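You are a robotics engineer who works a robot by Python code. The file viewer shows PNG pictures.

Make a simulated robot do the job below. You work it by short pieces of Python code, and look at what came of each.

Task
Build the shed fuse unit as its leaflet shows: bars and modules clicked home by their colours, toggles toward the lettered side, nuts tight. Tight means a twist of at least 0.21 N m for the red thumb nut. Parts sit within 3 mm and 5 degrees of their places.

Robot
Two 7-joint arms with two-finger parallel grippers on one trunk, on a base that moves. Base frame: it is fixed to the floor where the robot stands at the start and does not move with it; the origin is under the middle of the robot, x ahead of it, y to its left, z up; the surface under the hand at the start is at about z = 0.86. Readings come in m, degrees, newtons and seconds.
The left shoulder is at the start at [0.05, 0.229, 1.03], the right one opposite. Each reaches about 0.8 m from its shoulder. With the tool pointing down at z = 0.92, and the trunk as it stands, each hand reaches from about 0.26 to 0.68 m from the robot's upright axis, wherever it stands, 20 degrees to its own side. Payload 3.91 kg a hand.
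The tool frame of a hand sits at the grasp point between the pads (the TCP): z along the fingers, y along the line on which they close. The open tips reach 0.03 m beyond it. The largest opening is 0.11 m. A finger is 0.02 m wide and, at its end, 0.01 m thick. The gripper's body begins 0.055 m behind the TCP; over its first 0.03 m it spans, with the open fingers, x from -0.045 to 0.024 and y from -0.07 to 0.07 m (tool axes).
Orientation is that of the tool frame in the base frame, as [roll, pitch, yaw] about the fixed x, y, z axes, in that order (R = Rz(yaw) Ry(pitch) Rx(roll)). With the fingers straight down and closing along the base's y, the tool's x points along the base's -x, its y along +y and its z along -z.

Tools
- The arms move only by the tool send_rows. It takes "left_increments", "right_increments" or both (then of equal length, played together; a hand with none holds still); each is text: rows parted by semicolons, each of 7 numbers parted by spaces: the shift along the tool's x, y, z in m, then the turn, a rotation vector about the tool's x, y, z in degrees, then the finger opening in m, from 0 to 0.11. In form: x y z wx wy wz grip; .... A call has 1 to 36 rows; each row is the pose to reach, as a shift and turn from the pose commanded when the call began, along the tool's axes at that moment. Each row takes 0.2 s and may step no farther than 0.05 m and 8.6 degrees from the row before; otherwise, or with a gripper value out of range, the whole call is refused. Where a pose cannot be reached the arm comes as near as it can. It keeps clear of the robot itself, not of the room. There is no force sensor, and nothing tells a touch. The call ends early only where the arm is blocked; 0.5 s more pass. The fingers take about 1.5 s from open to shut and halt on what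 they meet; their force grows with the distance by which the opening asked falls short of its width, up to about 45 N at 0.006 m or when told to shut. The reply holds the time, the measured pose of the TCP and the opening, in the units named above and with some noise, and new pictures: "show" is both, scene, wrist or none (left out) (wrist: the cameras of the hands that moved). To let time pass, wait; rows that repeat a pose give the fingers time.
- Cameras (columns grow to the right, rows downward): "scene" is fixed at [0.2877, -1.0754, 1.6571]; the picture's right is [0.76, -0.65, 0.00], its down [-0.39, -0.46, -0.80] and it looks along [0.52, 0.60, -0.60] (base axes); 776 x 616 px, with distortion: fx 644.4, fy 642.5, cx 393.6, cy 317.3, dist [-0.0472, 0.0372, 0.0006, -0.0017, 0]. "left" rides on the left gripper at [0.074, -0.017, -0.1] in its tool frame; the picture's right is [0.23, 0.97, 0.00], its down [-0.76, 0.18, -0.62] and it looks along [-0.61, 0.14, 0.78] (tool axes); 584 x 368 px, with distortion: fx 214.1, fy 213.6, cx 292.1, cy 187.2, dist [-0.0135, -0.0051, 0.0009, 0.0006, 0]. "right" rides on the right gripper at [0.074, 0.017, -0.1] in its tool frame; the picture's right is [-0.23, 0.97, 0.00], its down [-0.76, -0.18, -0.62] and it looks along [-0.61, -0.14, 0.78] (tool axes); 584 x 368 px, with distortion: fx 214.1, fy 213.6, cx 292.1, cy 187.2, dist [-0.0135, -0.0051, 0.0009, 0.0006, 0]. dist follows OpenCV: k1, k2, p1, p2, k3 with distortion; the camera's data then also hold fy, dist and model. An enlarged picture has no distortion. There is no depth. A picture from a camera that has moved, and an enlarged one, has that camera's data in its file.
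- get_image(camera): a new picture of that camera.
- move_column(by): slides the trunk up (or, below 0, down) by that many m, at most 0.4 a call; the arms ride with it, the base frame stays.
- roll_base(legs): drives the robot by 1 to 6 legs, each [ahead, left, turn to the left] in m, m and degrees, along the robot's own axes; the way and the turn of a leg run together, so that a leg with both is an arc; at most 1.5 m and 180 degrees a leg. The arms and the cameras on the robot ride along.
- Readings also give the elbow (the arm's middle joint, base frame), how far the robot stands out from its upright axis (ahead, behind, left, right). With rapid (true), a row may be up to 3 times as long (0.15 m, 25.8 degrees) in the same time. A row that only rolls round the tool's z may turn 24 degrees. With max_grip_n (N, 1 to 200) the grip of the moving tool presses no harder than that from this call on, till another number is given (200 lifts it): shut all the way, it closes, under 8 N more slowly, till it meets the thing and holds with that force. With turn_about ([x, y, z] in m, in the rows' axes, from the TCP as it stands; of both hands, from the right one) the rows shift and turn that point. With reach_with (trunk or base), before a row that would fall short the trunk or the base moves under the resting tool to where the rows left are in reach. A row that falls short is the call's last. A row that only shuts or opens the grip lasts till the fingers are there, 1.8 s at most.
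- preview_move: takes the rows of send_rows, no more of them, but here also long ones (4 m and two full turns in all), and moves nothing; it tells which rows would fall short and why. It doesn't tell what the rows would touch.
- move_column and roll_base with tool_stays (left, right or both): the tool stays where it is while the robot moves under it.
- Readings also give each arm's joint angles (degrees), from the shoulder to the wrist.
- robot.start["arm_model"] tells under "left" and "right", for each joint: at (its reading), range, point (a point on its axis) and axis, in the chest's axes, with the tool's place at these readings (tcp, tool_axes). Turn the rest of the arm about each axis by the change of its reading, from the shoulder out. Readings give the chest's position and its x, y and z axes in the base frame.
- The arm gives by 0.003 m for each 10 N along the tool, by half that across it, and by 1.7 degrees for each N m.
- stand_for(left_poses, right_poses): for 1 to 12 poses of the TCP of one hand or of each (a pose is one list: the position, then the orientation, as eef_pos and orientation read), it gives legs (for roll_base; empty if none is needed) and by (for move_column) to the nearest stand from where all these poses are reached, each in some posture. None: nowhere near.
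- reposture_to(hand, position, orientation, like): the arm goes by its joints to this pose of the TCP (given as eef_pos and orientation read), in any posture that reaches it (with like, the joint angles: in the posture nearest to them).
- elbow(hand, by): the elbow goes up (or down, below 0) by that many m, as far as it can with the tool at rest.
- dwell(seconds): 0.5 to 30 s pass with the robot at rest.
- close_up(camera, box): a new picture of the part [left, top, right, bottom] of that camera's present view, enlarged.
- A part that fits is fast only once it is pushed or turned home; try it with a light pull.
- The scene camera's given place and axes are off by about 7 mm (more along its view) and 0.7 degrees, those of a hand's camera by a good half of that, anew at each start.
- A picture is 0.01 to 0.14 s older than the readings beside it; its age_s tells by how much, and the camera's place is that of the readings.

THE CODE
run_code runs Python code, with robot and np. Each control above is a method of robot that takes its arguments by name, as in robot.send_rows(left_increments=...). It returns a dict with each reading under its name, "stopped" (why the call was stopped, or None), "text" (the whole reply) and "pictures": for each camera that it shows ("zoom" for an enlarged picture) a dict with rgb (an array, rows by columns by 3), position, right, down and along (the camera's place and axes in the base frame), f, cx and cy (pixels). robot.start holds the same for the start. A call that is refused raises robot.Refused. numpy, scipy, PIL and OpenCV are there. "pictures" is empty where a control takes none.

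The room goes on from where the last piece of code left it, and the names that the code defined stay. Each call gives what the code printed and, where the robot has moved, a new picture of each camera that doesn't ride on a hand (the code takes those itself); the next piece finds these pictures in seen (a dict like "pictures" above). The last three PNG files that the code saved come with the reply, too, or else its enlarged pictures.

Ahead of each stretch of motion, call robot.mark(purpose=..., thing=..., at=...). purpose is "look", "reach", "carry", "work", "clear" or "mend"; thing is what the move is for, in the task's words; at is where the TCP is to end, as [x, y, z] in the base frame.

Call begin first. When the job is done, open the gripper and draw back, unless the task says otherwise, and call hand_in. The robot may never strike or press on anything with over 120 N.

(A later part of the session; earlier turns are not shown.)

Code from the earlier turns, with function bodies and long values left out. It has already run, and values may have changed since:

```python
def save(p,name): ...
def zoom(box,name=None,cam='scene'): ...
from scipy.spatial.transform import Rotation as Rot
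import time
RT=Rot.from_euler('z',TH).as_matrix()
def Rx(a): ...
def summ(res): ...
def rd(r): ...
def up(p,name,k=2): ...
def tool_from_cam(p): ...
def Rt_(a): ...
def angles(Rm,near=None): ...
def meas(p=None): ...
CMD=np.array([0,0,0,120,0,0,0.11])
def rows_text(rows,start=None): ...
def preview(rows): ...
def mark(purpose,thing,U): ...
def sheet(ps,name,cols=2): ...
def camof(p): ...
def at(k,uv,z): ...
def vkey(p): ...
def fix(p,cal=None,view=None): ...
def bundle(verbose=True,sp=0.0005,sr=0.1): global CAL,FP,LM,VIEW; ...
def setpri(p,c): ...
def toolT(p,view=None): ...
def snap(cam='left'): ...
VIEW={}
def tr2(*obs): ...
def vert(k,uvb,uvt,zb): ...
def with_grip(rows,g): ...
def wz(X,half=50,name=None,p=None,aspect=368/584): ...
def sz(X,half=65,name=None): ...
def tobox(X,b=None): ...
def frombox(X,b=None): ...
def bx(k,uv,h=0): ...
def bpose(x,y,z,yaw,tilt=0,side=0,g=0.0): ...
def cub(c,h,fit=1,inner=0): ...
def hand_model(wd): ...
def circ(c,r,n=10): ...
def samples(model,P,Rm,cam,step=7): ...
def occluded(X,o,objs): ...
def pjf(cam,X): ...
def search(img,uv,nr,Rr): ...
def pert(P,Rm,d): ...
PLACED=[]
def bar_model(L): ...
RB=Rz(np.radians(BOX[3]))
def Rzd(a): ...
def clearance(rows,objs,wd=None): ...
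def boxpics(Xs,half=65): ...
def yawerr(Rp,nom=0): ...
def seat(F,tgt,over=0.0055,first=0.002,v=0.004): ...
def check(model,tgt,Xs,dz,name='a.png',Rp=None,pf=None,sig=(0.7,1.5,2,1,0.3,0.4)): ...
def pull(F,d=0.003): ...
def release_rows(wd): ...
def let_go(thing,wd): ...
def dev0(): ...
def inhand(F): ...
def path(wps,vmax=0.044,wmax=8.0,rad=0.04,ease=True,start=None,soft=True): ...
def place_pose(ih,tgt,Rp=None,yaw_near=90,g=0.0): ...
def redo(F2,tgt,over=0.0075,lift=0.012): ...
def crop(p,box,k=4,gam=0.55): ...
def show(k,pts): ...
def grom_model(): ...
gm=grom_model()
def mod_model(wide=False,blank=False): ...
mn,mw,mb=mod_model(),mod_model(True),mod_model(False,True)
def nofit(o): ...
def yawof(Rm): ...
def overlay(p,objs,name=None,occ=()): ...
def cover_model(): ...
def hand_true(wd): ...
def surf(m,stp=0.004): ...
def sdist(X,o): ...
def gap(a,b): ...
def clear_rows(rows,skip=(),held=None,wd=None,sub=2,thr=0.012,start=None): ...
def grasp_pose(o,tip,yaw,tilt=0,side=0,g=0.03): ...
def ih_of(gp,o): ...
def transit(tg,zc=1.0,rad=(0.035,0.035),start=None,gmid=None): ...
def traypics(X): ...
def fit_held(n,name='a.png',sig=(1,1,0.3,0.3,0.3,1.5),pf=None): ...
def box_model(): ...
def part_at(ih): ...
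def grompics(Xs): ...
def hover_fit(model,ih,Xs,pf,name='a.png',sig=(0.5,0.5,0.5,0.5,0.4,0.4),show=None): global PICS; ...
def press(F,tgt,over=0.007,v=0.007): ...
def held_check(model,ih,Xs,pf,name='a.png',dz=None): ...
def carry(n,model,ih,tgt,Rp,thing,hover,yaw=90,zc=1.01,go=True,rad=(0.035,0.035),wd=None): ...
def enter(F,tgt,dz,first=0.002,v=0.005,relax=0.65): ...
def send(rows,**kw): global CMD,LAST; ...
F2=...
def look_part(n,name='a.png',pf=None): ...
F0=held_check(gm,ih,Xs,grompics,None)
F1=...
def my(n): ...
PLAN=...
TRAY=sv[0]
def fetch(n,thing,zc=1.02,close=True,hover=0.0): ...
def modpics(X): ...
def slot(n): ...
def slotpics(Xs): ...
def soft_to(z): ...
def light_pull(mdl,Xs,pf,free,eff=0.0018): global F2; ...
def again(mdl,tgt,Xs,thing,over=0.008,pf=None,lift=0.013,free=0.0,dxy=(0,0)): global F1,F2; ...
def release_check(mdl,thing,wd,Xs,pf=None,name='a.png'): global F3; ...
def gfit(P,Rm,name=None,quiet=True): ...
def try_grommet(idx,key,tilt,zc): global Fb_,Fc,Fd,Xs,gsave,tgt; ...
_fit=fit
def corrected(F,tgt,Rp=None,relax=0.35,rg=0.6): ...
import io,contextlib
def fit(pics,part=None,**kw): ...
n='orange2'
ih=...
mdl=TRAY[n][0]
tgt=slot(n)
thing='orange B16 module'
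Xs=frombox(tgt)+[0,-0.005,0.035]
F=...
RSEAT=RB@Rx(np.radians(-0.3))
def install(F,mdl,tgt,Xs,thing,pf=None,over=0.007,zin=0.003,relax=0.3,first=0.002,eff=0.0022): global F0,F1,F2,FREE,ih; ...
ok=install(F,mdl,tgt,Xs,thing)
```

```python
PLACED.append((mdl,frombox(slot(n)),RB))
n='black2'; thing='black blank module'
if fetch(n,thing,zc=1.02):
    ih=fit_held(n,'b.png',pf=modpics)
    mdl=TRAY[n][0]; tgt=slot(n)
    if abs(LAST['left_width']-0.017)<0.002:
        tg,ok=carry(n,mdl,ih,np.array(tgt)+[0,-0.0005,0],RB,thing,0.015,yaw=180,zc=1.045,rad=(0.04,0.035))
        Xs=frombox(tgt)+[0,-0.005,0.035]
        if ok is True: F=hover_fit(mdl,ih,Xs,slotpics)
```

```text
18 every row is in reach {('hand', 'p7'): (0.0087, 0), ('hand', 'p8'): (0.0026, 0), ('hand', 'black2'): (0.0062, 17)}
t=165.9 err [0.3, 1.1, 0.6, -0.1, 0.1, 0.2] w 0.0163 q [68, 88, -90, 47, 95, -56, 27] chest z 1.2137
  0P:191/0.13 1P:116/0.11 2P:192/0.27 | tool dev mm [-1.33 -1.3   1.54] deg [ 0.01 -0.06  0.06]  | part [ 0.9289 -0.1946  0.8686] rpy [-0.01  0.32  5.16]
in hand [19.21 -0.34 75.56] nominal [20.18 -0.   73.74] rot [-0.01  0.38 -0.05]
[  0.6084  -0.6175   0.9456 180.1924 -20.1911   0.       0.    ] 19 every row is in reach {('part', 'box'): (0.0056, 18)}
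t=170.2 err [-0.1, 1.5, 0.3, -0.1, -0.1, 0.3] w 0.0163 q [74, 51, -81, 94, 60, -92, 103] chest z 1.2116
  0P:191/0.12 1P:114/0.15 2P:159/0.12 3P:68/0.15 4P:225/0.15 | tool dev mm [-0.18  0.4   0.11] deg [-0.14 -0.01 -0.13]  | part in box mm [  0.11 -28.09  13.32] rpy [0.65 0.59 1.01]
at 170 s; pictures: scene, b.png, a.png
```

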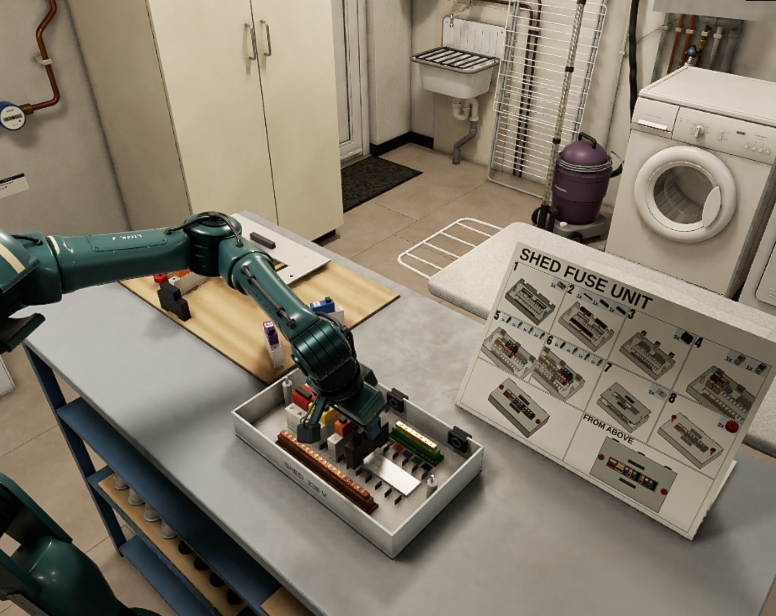

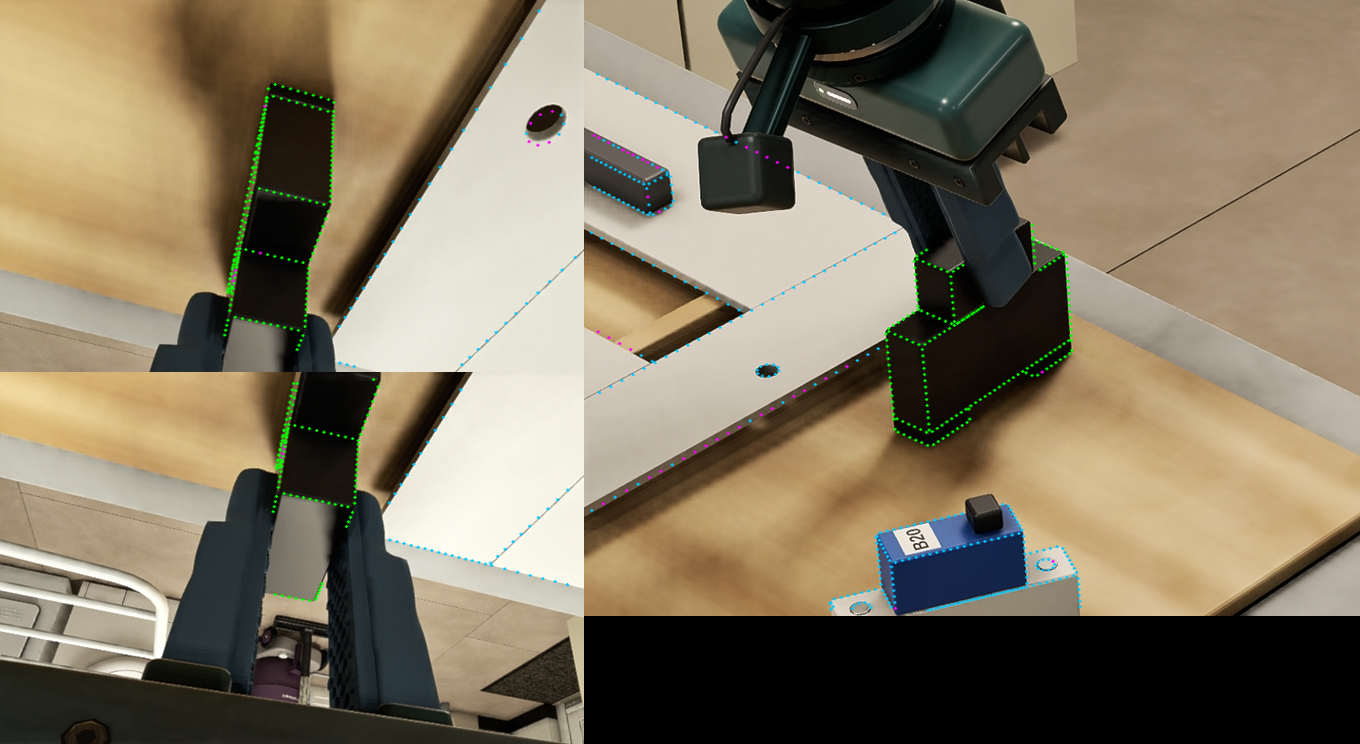

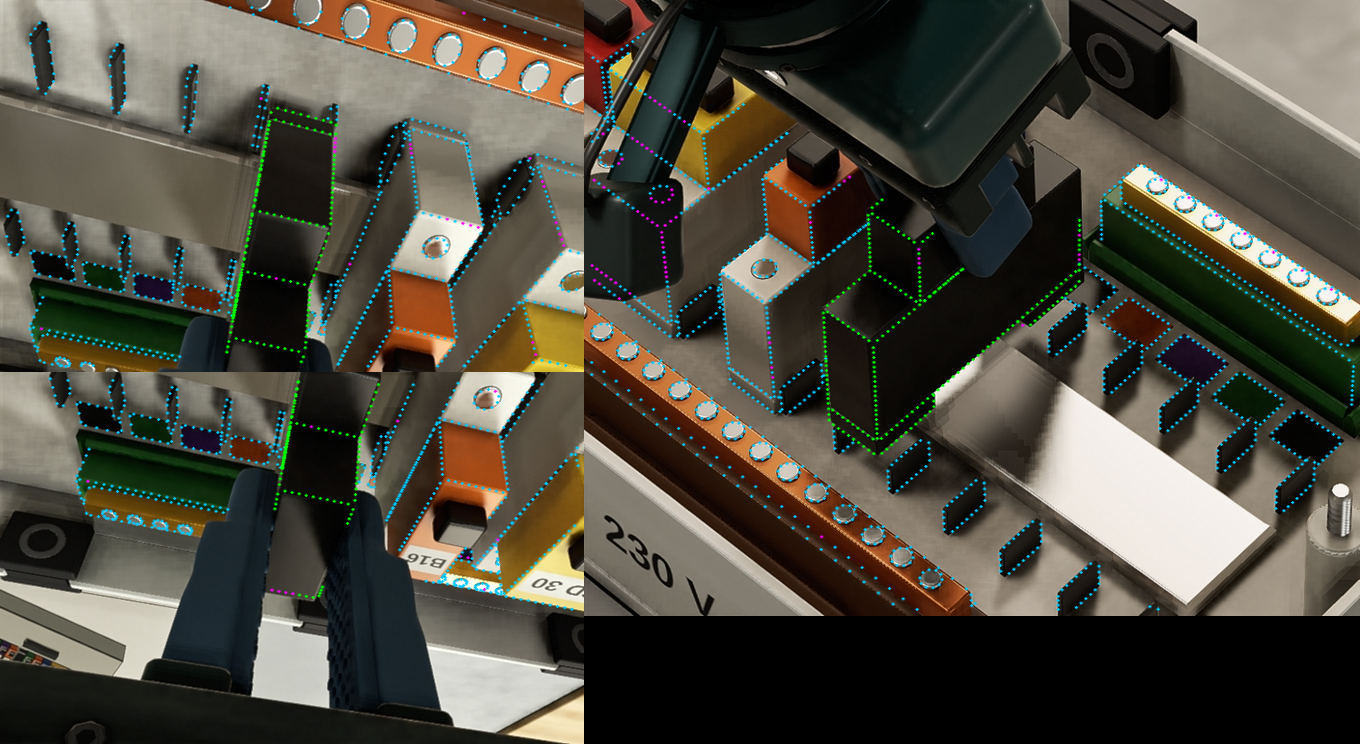

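```python
snap(); pz=zoom([260,35,360,98],None,'left'); ps=sz(frombox([-0.01,-0.03,0.02]))
def gam(p,g=0.5):
    q=dict(p); q['rgb']=(255*(p['rgb']/255.)**g).astype(np.uint8); return q
mb2=dict(C=[cub((0,0,24.9),(39.8,8.8,18.9),1,0.4),cub((0,0,54.8),(22.3,8.4,11.0),1,0.4)]+[cub((s*29.1,0,3.1),(10.7,8.8,2.9),0.5,0) for s in (-1,1)],F=[])
Fk=fit(PICS+[pz,ps],(mb2,)+part_at(ih),sig=(0.5,0.25,0.5,0.2,0.4,0.15),vsig=(1.5,0.15),rads=(1.2,0.8,0.6,0.45),x0=F[2]-CMD[:3],name=None)
VIEW[vkey(pz)]=np.r_[Fk[2]-CMD[:3],Rot.from_matrix(Fk[3]@(RT.T@Rt_(CMD[3:6])).T).as_rotvec()]
overlay(gam(pz),[(mb2,Fk[0],Fk[1])],'a.png'); save(gam(pz),'b.png'); overlay(crop(ps,(230,200,600,480),2,0.5),[(mb2,Fk[0],Fk[1])],'c.png')
print(inhand(Fk)[0]*1000)
```

```text
0P:195/0.17 1P:119/0.16 2P:158/0.19 3P:70/0.14 4P:231/0.15 5P:176/0.09 6P:232/0.16 | tool dev mm [-0.15  0.37  0.15] deg [-0.13  0.01 -0.1 ]  | part in box mm [ -0.01 -29.48  14.96] rpy [-0.31  0.02  0.15]
[19.2126 -0.2481 75.4426]
at 170 s; pictures: a.png, b.png, c.png
```

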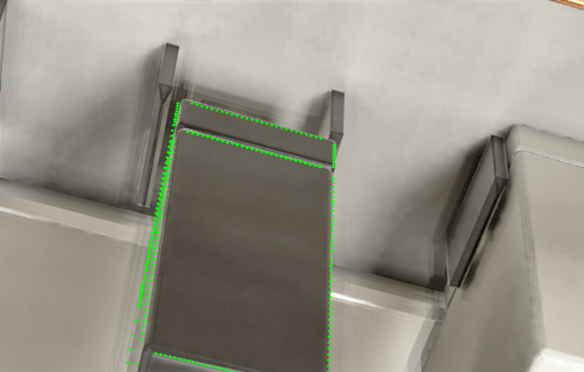

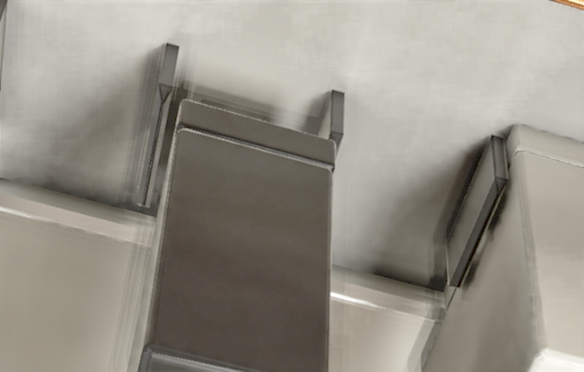

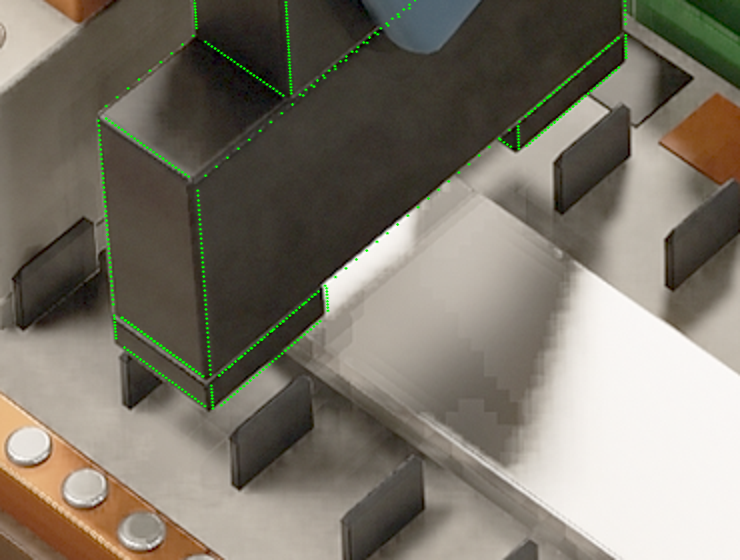

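```python
def two_stage(pics,model,ih,x0,name,sig=(0.4,0.4,0.4,0.3,0.3,0.25),show=None):
    Fa=fit(pics,(model,)+part_at(ih),sig=(0.05,)*3+(0.03,)*3,vsig=(2,0.2),rads=(2.5,1.5,0.9),x0=x0,name=None,quiet=True)
    return fit(pics,(model,)+part_at(ih),sig=sig,vsig=(1.5,0.2),rads=(1.0,0.7,0.5,0.45),x0=Fa[2]-CMD[:3],name=name,show=show)
def hover_fit(model,ih,Xs,pf,name='a.png',show=None):
    global PICS; time.sleep(0.5); PICS=pf(Xs); return two_stage(PICS,model,ih,dev0()*0.7+[0,-0.0007,0],name,show=show)
def held_check(model,ih,Xs,pf,name='a.png'):
    global PICS; PICS=pf(Xs); x0=dev0()*[0.7,0.7,1]+[0,-0.0007,0]; return two_stage(PICS,model,ih,x0,name,sig=(0.2,0.2,0.3,0.15,0.15,0.15))
mdl=mb2; TRAY['black1']=(mb2,)+TRAY['black1'][1:]
ok=install(Fk,mdl,tgt,Xs,thing,eff=0.002); print(ok)
if ok: release_check(mdl,thing,0.024,Xs,name=None)
```

```text
corr [ 0.02 -0.33] [ 0.01 -0.01 -0.09]
t=171.5 err [0.7, -1.1, 0.2, 0.0, -0.1, -0.1] w 0.0163 q [73, 50, -81, 93, 59, -91, 104] chest z 1.2116
  0P:188/0.17 1P:120/0.16 2P:151/0.23 3P:71/0.12 4P:199/0.15 | tool dev mm [-0.2  -0.45 -0.18] deg [ 0.1  -0.04  0.14]  | part in box mm [  0.08 -30.36   2.72] rpy [-0.17 -0.06  0.3 ]
t=172.3 err [-0.6, 1.2, 6.6, 0.0, 0.1, 0.1] w 0.0163 q [72, 50, -81, 92, 59, -90, 103] chest z 1.2118
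  0P:195/0.18 1P:117/0.18 2P:154/0.20 3P:71/0.12 4P:189/0.14 | tool dev mm [0.15 0.01 6.67] deg [-0.04  0.21  0.09]  | part in box mm [  0.05 -30.05  -0.21] rpy [-0.25  0.21  0.21]
t=173.3 err [-0.5, 1.2, -2.3, 0.0, 0.2, 0.1] w 0.0163 q [73, 51, -82, 93, 59, -90, 104] chest z 1.2155
  0P:195/0.19 1P:116/0.16 2P:156/0.22 3P:71/0.12 4P:188/0.15 | tool dev mm [ 0.19  0.03 -2.17] deg [-0.05  0.22  0.07]  | part in box mm [  0.09 -30.06  -0.24] rpy [-0.27  0.21  0.18]
RISE mm -0.03 hand rise 0.01
True
t=173.8 err [1.1, 1.1, 0.7, 0.0, 0.1, 0.1] w 0.0244 q [73, 51, -82, 93, 59, -90, 104] chest z 1.2157
  0P:226/0.20 1P:203/0.20 2P:230/0.20 3P:78/0.11 4P:197/0.13 | tool dev mm [0.34 0.12 0.27] deg [-0.07  0.24  0.11]  | part in box mm [ -0.01 -29.84  -0.53] rpy [-0.24  0.44  0.6 ]
SPRING mm [0.15 0.1  2.44]
at 174 s; pictures: scene, a.png
```

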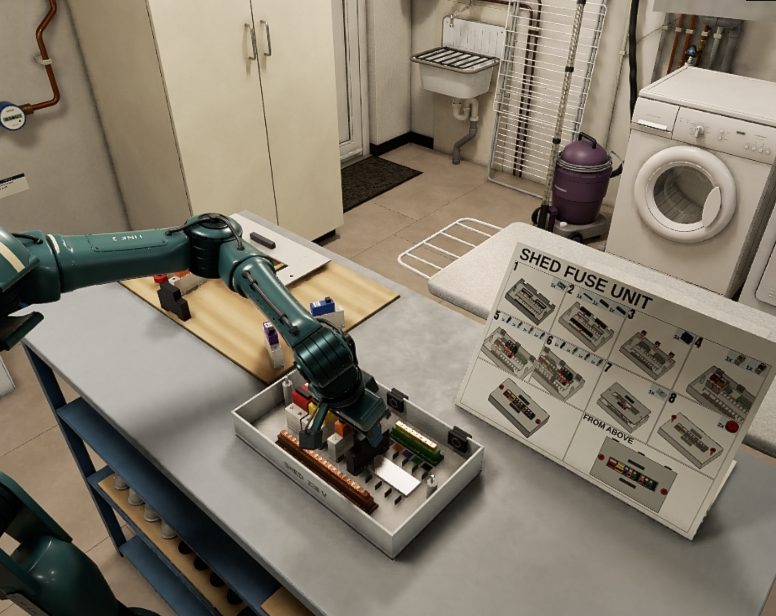

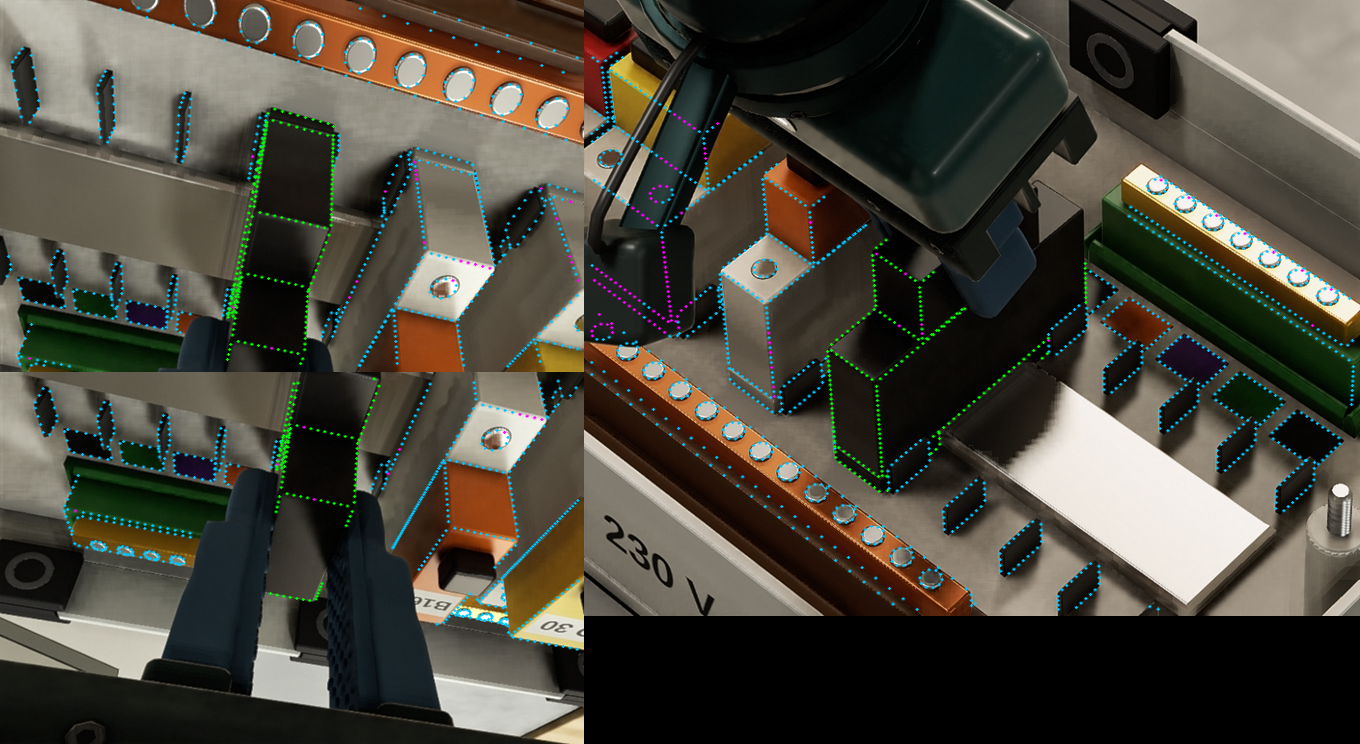

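```python
PLACED.append((mdl,frombox(slot(n)),RB))
def centre_grip(n,name='b.png'):
    global ih
    Fp=look_part(n,name,modpics); o=(TRAY[n][0],Fp[0],Fp[1]); TRAY[n]=o
    sl,ry,tl,tip,op=PLAN[n]; yw=yawof(o[2])+ry; yw+=360*round((CMD[3]-yw)/360)
    gp=grasp_pose(o,tip,yw,tl,0,CMD[6]); dv=Fp[2]-CMD[:3]; gp[:3]-=0.65*dv+0.35*np.array([-0.0007,-0.0009,0.0003]); print('shift',((gp[:3]-CMD[:3])*1000).round(2))
    send(with_grip(path([gp],vmax=0.018),0.0)); ih=fit_held(n,'a.png',pf=modpics)
n='blue'; thing='blue B20 module'
if fetch(n,thing,zc=1.02,close=False,hover=0.026): centre_grip(n)
```

```text
14 every row is in reach {('hand', 'p8'): (0.009, 0), ('hand', 'p9'): (0.0033, 0), ('hand', 'blue'): (0.0102, 13)}
t=176.9 err [1.5, 1.3, 1.0, -0.0, -0.1, 0.2] w 0.0584 q [62, 89, -72, 74, 92, -81, 109] chest z 1.2157
  0P:237/0.22 1P:225/0.22 2P:300/0.18 | tool dev mm [-0.46  0.32  1.39] deg [ 0.25 -0.06 -0.05]  | part [ 0.799  -0.3216  0.8681] rpy [  0.     0.   154.09]
shift [  1.14   0.75 -27.35]
t=179.1 err [-0.2, 1.1, 0.6, -0.3, -0.1, 0.1] w 0.0442 q [59, 88, -73, 72, 93, -76, 109] chest z 1.2157
  0P:170/0.10 1P:172/0.09 2P:226/0.14 | tool dev mm [-0.87 -0.07  0.52] deg [ 0.08 -0.01 -0.09]  | part [ 0.7993 -0.3213  0.8676] rpy [  0.71   0.05 154.34]
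in hand [-0.39 -0.47 77.45] nominal [ 0.33  0.44 76.49] rot [ 0.08  0.79 -0.35]
at 179 s; pictures: scene, b.png, a.png
```

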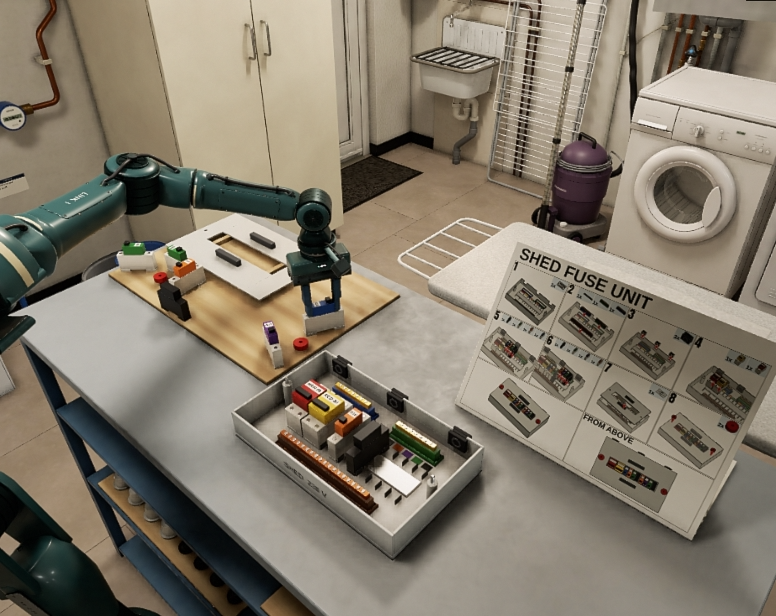

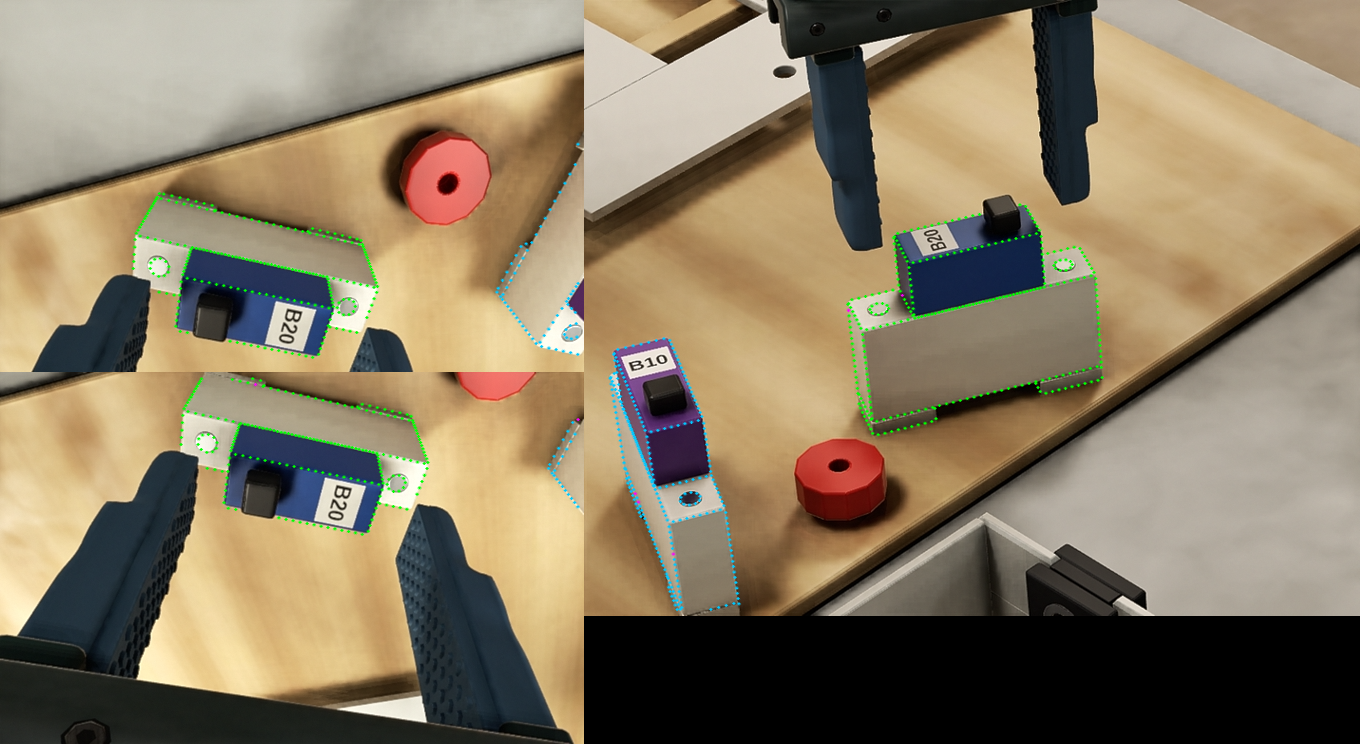

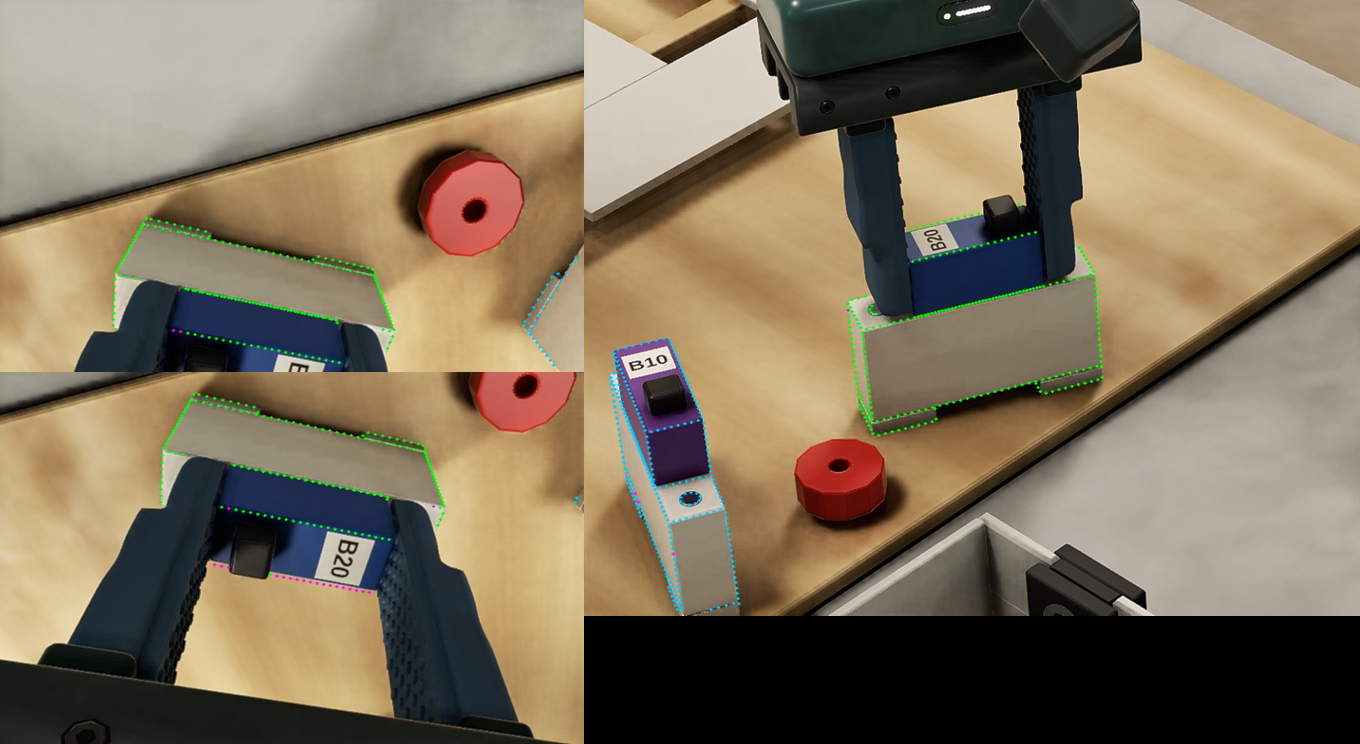

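```python
for m_ in (mn,mw): m_['C'][1]['h'][1]-=0.0004
ih=fit_held(n,None,sig=(1,1,0.2,0.1,0.2,0.7),pf=modpics)
mdl=TRAY[n][0]; tgt=slot(n)
DEV=np.array([0.0001,-0.0004,0.0002])
tg,ok=carry(n,mdl,ih,tgt,RB,thing,0.078,yaw=90,zc=1.045,rad=(0.04,0.018))
Xs=frombox(tgt)+[0,-0.005,0.075]
if ok is True: F=hover_fit(mdl,ih,Xs,slotpics)
```

```text
0P:171/0.12 1P:192/0.11 2P:227/0.16 | tool dev mm [-0.96 -0.19  0.78] deg [ 0.09 -0.06 -0.08]  | part [ 0.7993 -0.3212  0.8677] rpy [  0.11   0.07 154.16]
in hand [-0.58 -0.44 77.58] nominal [ 0.33  0.44 76.49] rot [ 0.05  0.22 -0.15]
[ 0.6164 -0.5569  0.9458 90.1425 -0.1094  0.      0.    ] 25 every row is in reach {('part', 'p7'): (0.0079, 24), ('part', 'p8'): (0.0084, 24)}
t=184.4 err [1.7, 0.6, -0.3, 0.3, 0.0, 0.4] w 0.0442 q [71, 62, -66, 94, 82, -98, 1] chest z 1.2171
  0P:149/0.06 1P:185/0.11 2P:118/0.13 3P:80/0.11 4P:272/0.16 | tool dev mm [ 0.73 -0.57  0.59] deg [-0.05  0.24  0.38]  | part in box mm [ 0.46 30.08 79.07] rpy [0.07 0.19 0.45]
at 184 s; pictures: scene, a.png
```

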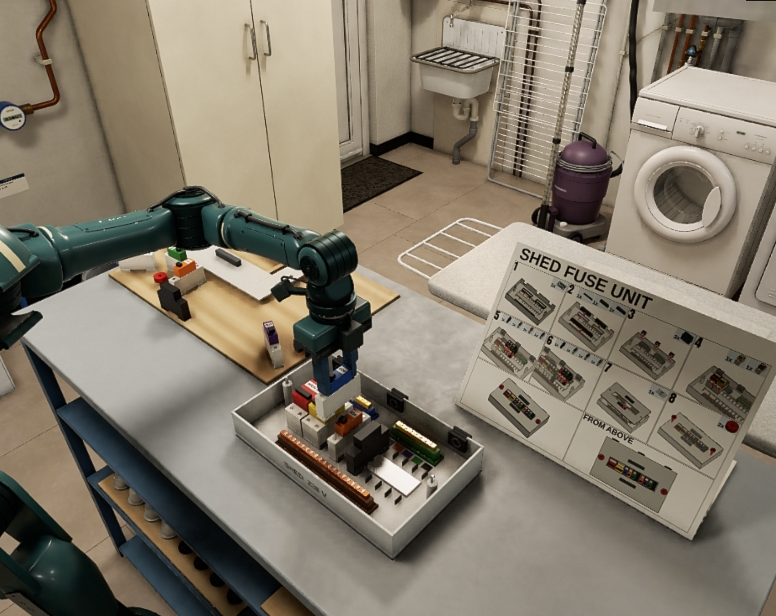

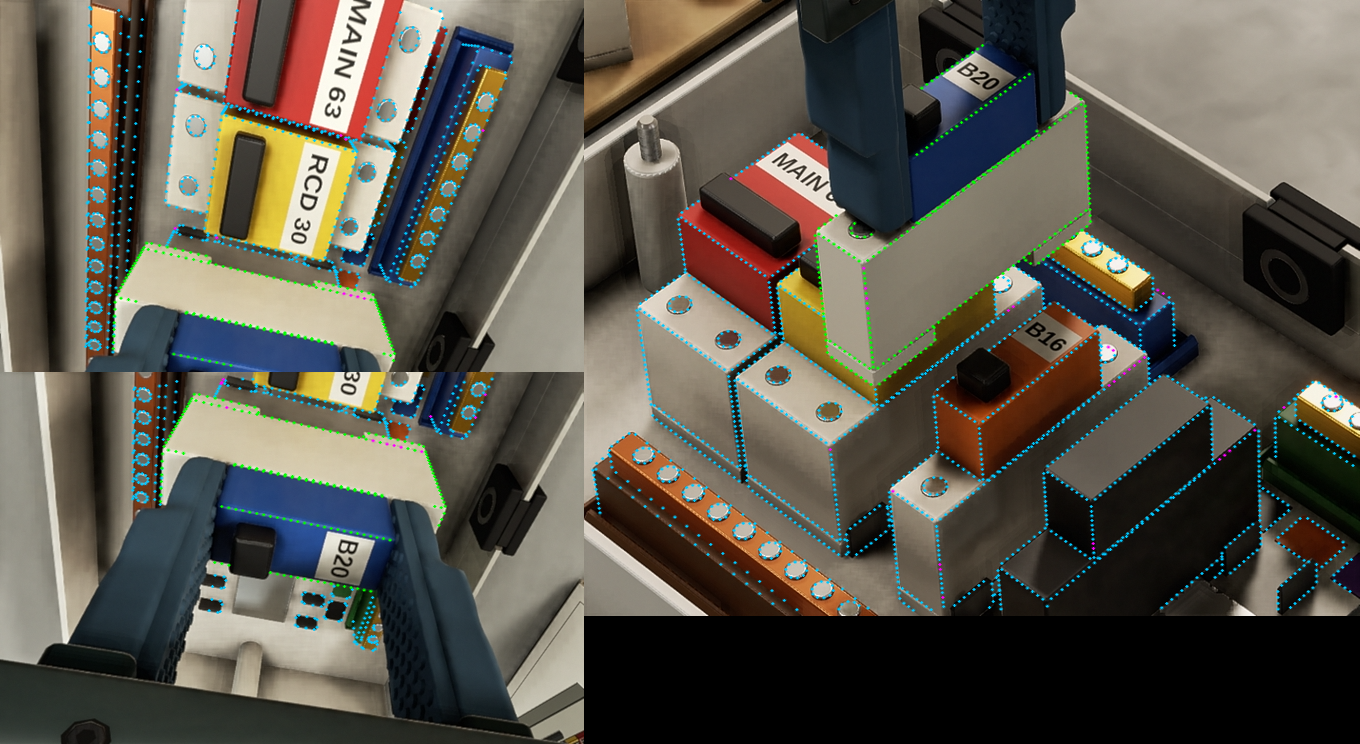

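```python
RSEAT=RB@Rx(np.radians(-0.1))
def lower(F,tgt,z=0.0135):
    global ih; ih=inhand(F)
    a=corrected(F,tgt,RSEAT,relax=0.3); b=a.copy(); a[2]-=0.004; b[2]-=tobox(F[0])[2]-z
    send(path([a,b],vmax=0.014,rad=0.002))
lower(F,tgt); Xs=frombox(tgt)+[0,-0.005,0.035]
F=hover_fit(mdl,ih,Xs,slotpics,'b.png')
e=tobox(F[0])-tgt
if abs(e[0])<0.002 and abs(e[1])<0.002 and e[2]<0.016:
    ok=install(F,mdl,tgt,Xs,thing,eff=0.0023); print(ok)
    if ok: release_check(mdl,thing,0.056,Xs,name=None)
```

```text
corr [-0.27 -0.08] [-0.1  -0.11 -0.27]
t=186.1 err [-0.4, 1.3, 5.9, 0.4, 0.0, -0.3] w 0.0442 q [65, 62, -68, 94, 78, -90, 1] chest z 1.2175
  0P:82/0.11 1P:120/0.13 2P:74/0.12 3P:50/0.08 4P:177/0.12 | tool dev mm [-0.39  0.54  5.89] deg [-0.2  -0.5   0.43]  | part in box mm [ 0.1  30.9  18.76] rpy [-0.09 -0.62  0.32]
at 186 s; pictures: scene, b.png
```

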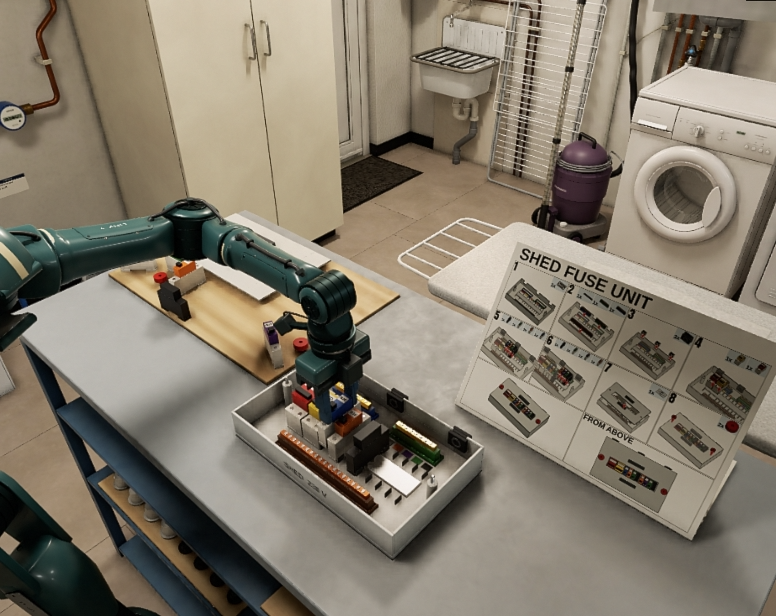

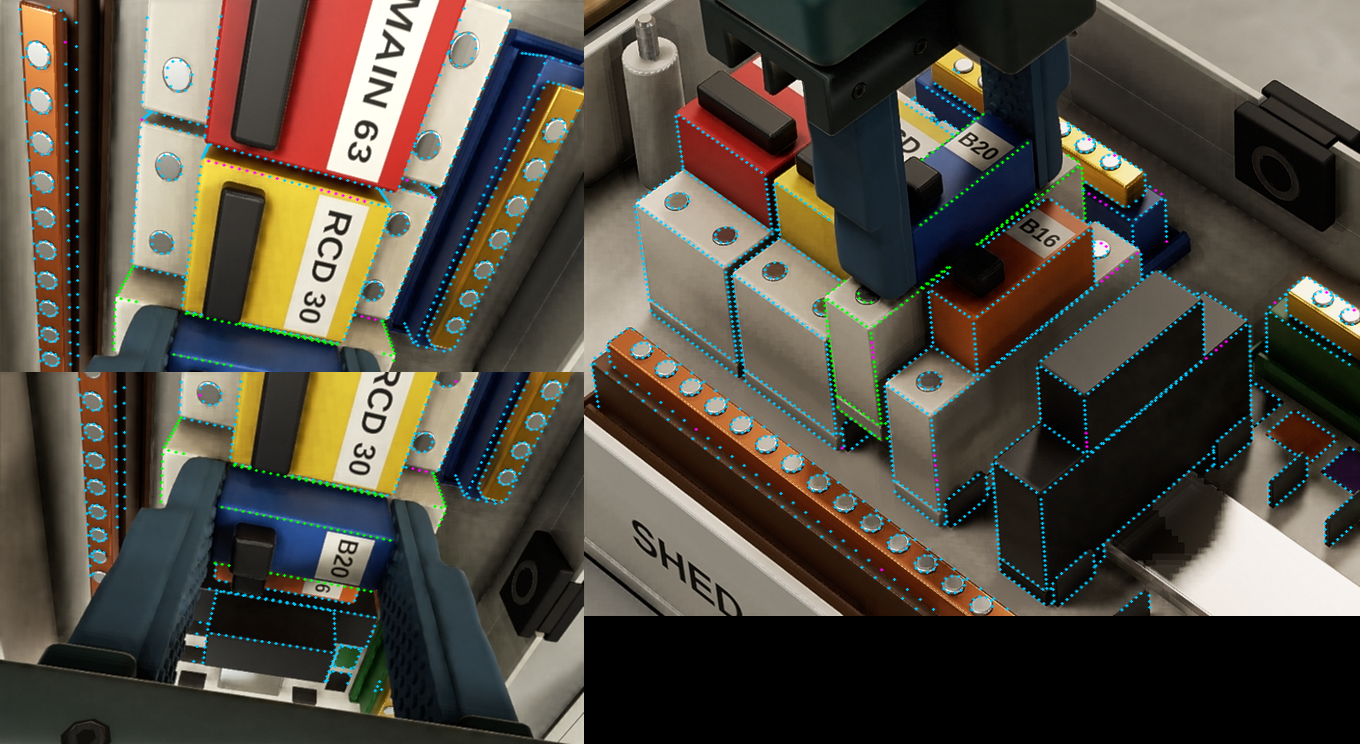

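```python
mark('mend',thing,CMD[:3]+[0,-0.001,0.007])
a=CMD.copy(); a[2]+=0.0065; b=a.copy(); b[2]+=0.001; b[1]-=0.001
send(path([a,b],vmax=0.004,rad=0.0005))
F=hover_fit(mdl,ih,Xs,slotpics,'a.png')
def finger_report(F):
    for s in (-1,1): print('finger tip in box',(tobox(F[2]+F[3]@[0,s*LAST['left_width']/2,0.03])*1000).round(2))
finger_report(F)
```

```text
t=187.4 err [-0.9, -0.5, 1.2, 0.1, -0.3, 0.1] w 0.0442 q [65, 62, -67, 94, 78, -90, 0] chest z 1.2165
  0P:93/0.07 1P:131/0.11 2P:82/0.12 3P:53/0.09 4P:162/0.15 | tool dev mm [-0.45 -0.82 -0.27] deg [-0.41  0.03  0.17]  | part in box mm [-0.62 28.22 20.03] rpy [-0.3  -0.22  0.15]
finger tip in box [-22.59  29.18  67.  ]
finger tip in box [21.61 29.04 67.07]
at 187 s; pictures: scene, a.png
```

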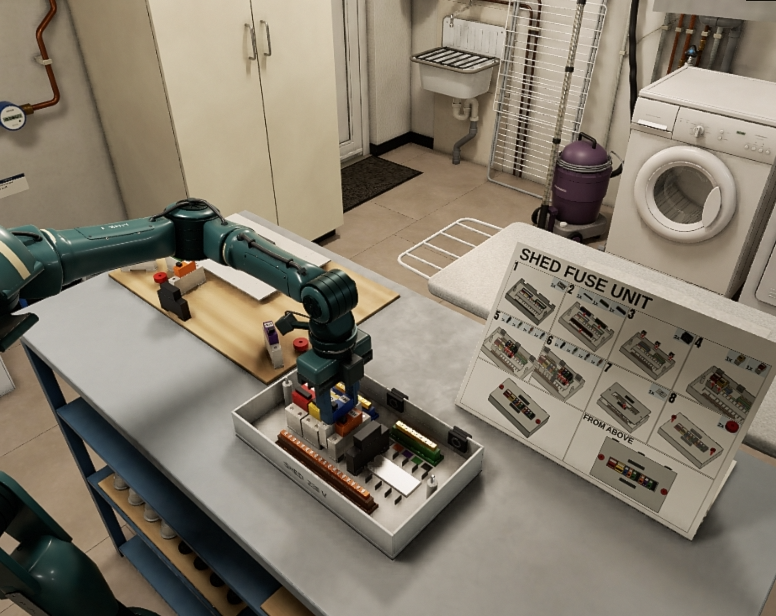

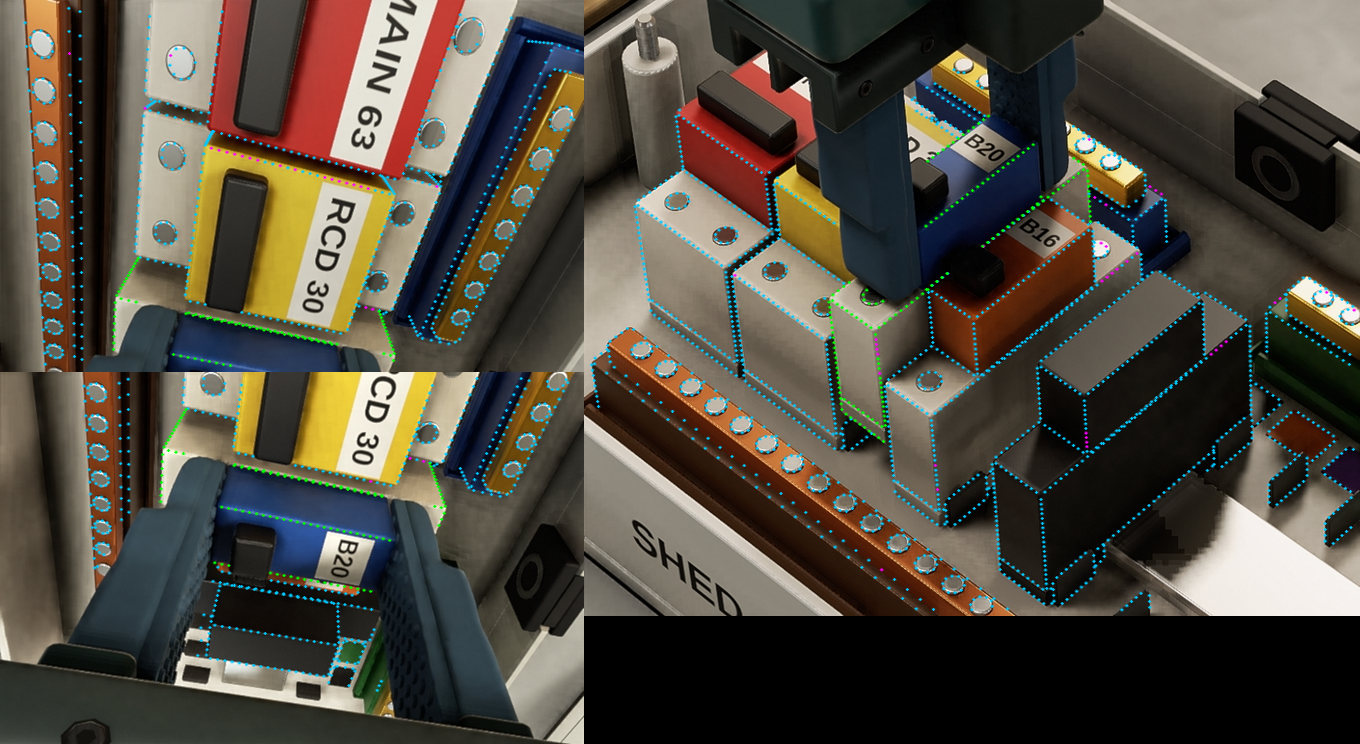

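```python
mark('work',thing,CMD[:3]-[0,0,0.02])
a=CMD.copy(); a[0]+=0.0004; a[1]+=0.0002; a[2]-=0.0065
send(path([a],vmax=0.003)); F=hover_fit(mdl,ih,Xs,slotpics,'a.png'); finger_report(F)
```

```text
t=188.3 err [-1.4, 1.3, -0.8, -0.0, -0.2, 0.2] w 0.0442 q [64, 62, -68, 93, 78, -90, 0] chest z 1.2165
  0P:82/0.08 1P:119/0.12 2P:74/0.11 3P:50/0.07 4P:139/0.11 | tool dev mm [-0.68 -0.87  0.34] deg [-0.41  0.02  0.17]  | part in box mm [-0.46 28.37 14.21] rpy [-0.32 -0.17  0.11]
finger tip in box [-22.42  29.32  61.12]
finger tip in box [21.78 29.19 61.19]
at 188 s; pictures: scene, a.png
```

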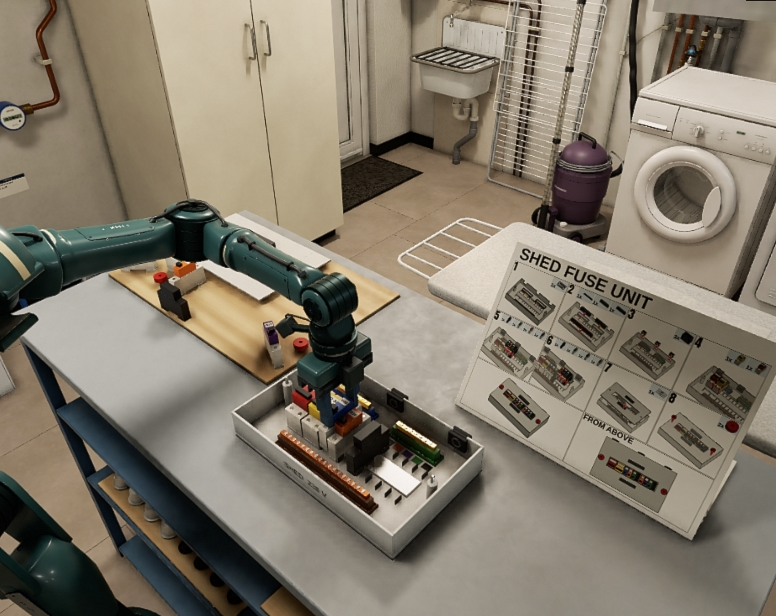

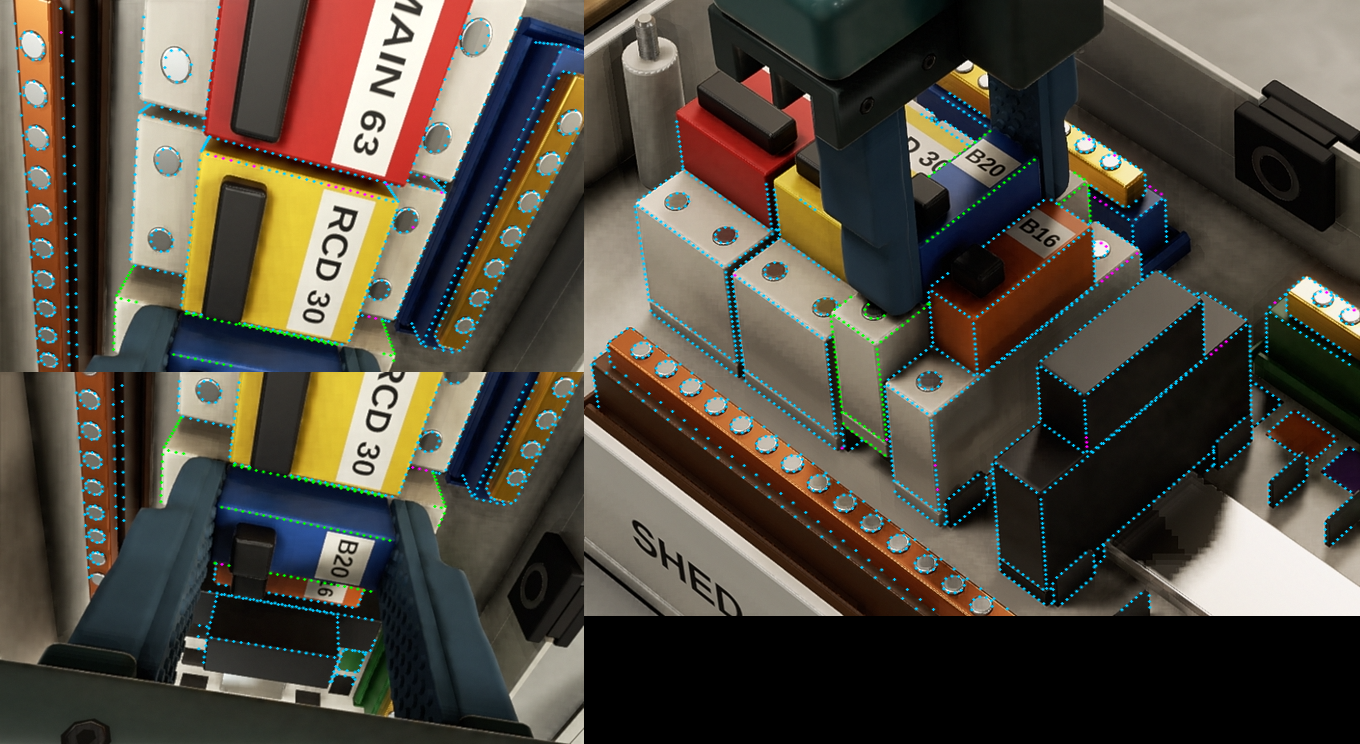

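```python
DEV=np.array([-0.0003,-0.0001,0.0002])
ok=install(F,mdl,tgt,Xs,thing,eff=0.0024,relax=0.5); print(ok)
if ok: release_check(mdl,thing,0.056,Xs,name=None)
```

```text
corr [0.26 1.2 ] [ 0.13  0.1  -0.06]
t=189.6 err [-0.5, 1.3, 0.6, 0.1, -0.2, 0.1] w 0.0442 q [63, 62, -68, 93, 78, -88, 0] chest z 1.2165
  0P:31/0.20 1P:67/0.19 2P:37/0.23 3P:25/0.24 4P:128/0.19 | tool dev mm [-0.02 -0.21  0.83] deg [-0.42 -0.04  0.25]  | part in box mm [ 0.59 30.28  3.2 ] rpy [-0.18 -0.18  0.02]
t=190.7 err [-1.2, 0.7, 7.3, 0.2, -0.1, 0.1] w 0.0442 q [63, 62, -68, 92, 77, -88, 0] chest z 1.2171
  0P:29/0.05 1P:65/0.15 2P:36/0.09 3P:24/0.25 4P:128/0.13 | tool dev mm [-0.47 -0.64  7.64] deg [-0.41 -0.    0.27]  | part in box mm [ 0.03 29.95 -0.15] rpy [-0.39 -0.09  0.18]
t=191.6 err [-1.2, 0.7, -2.0, 0.2, -0.1, 0.1] w 0.0442 q [63, 62, -68, 93, 77, -88, 0] chest z 1.217
  0P:29/0.06 1P:65/0.16 2P:36/0.10 3P:24/0.25 4P:129/0.11 | tool dev mm [-0.45 -0.7  -1.55] deg [-0.37  0.    0.28]  | part in box mm [ 0.03 29.95 -0.14] rpy [-0.35 -0.07  0.18]
RISE mm 0.01 hand rise 0.01
True
t=192.2 err [-0.7, -0.0, -0.0, 0.1, -0.1, 0.2] w 0.0558 q [63, 62, -68, 93, 77, -88, 0] chest z 1.2172
  0P:29/0.07 1P:78/0.13 2P:39/0.10 3P:34/0.14 4P:142/0.11 | tool dev mm [-0.46 -0.74 -0.33] deg [-0.41  0.02  0.27]  | part in box mm [-0.03 29.8  -0.19] rpy [-0.55  0.05  0.22]
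SPRING mm [-0.01 -0.04  1.22]
at 192 s; pictures: scene, a.png
```

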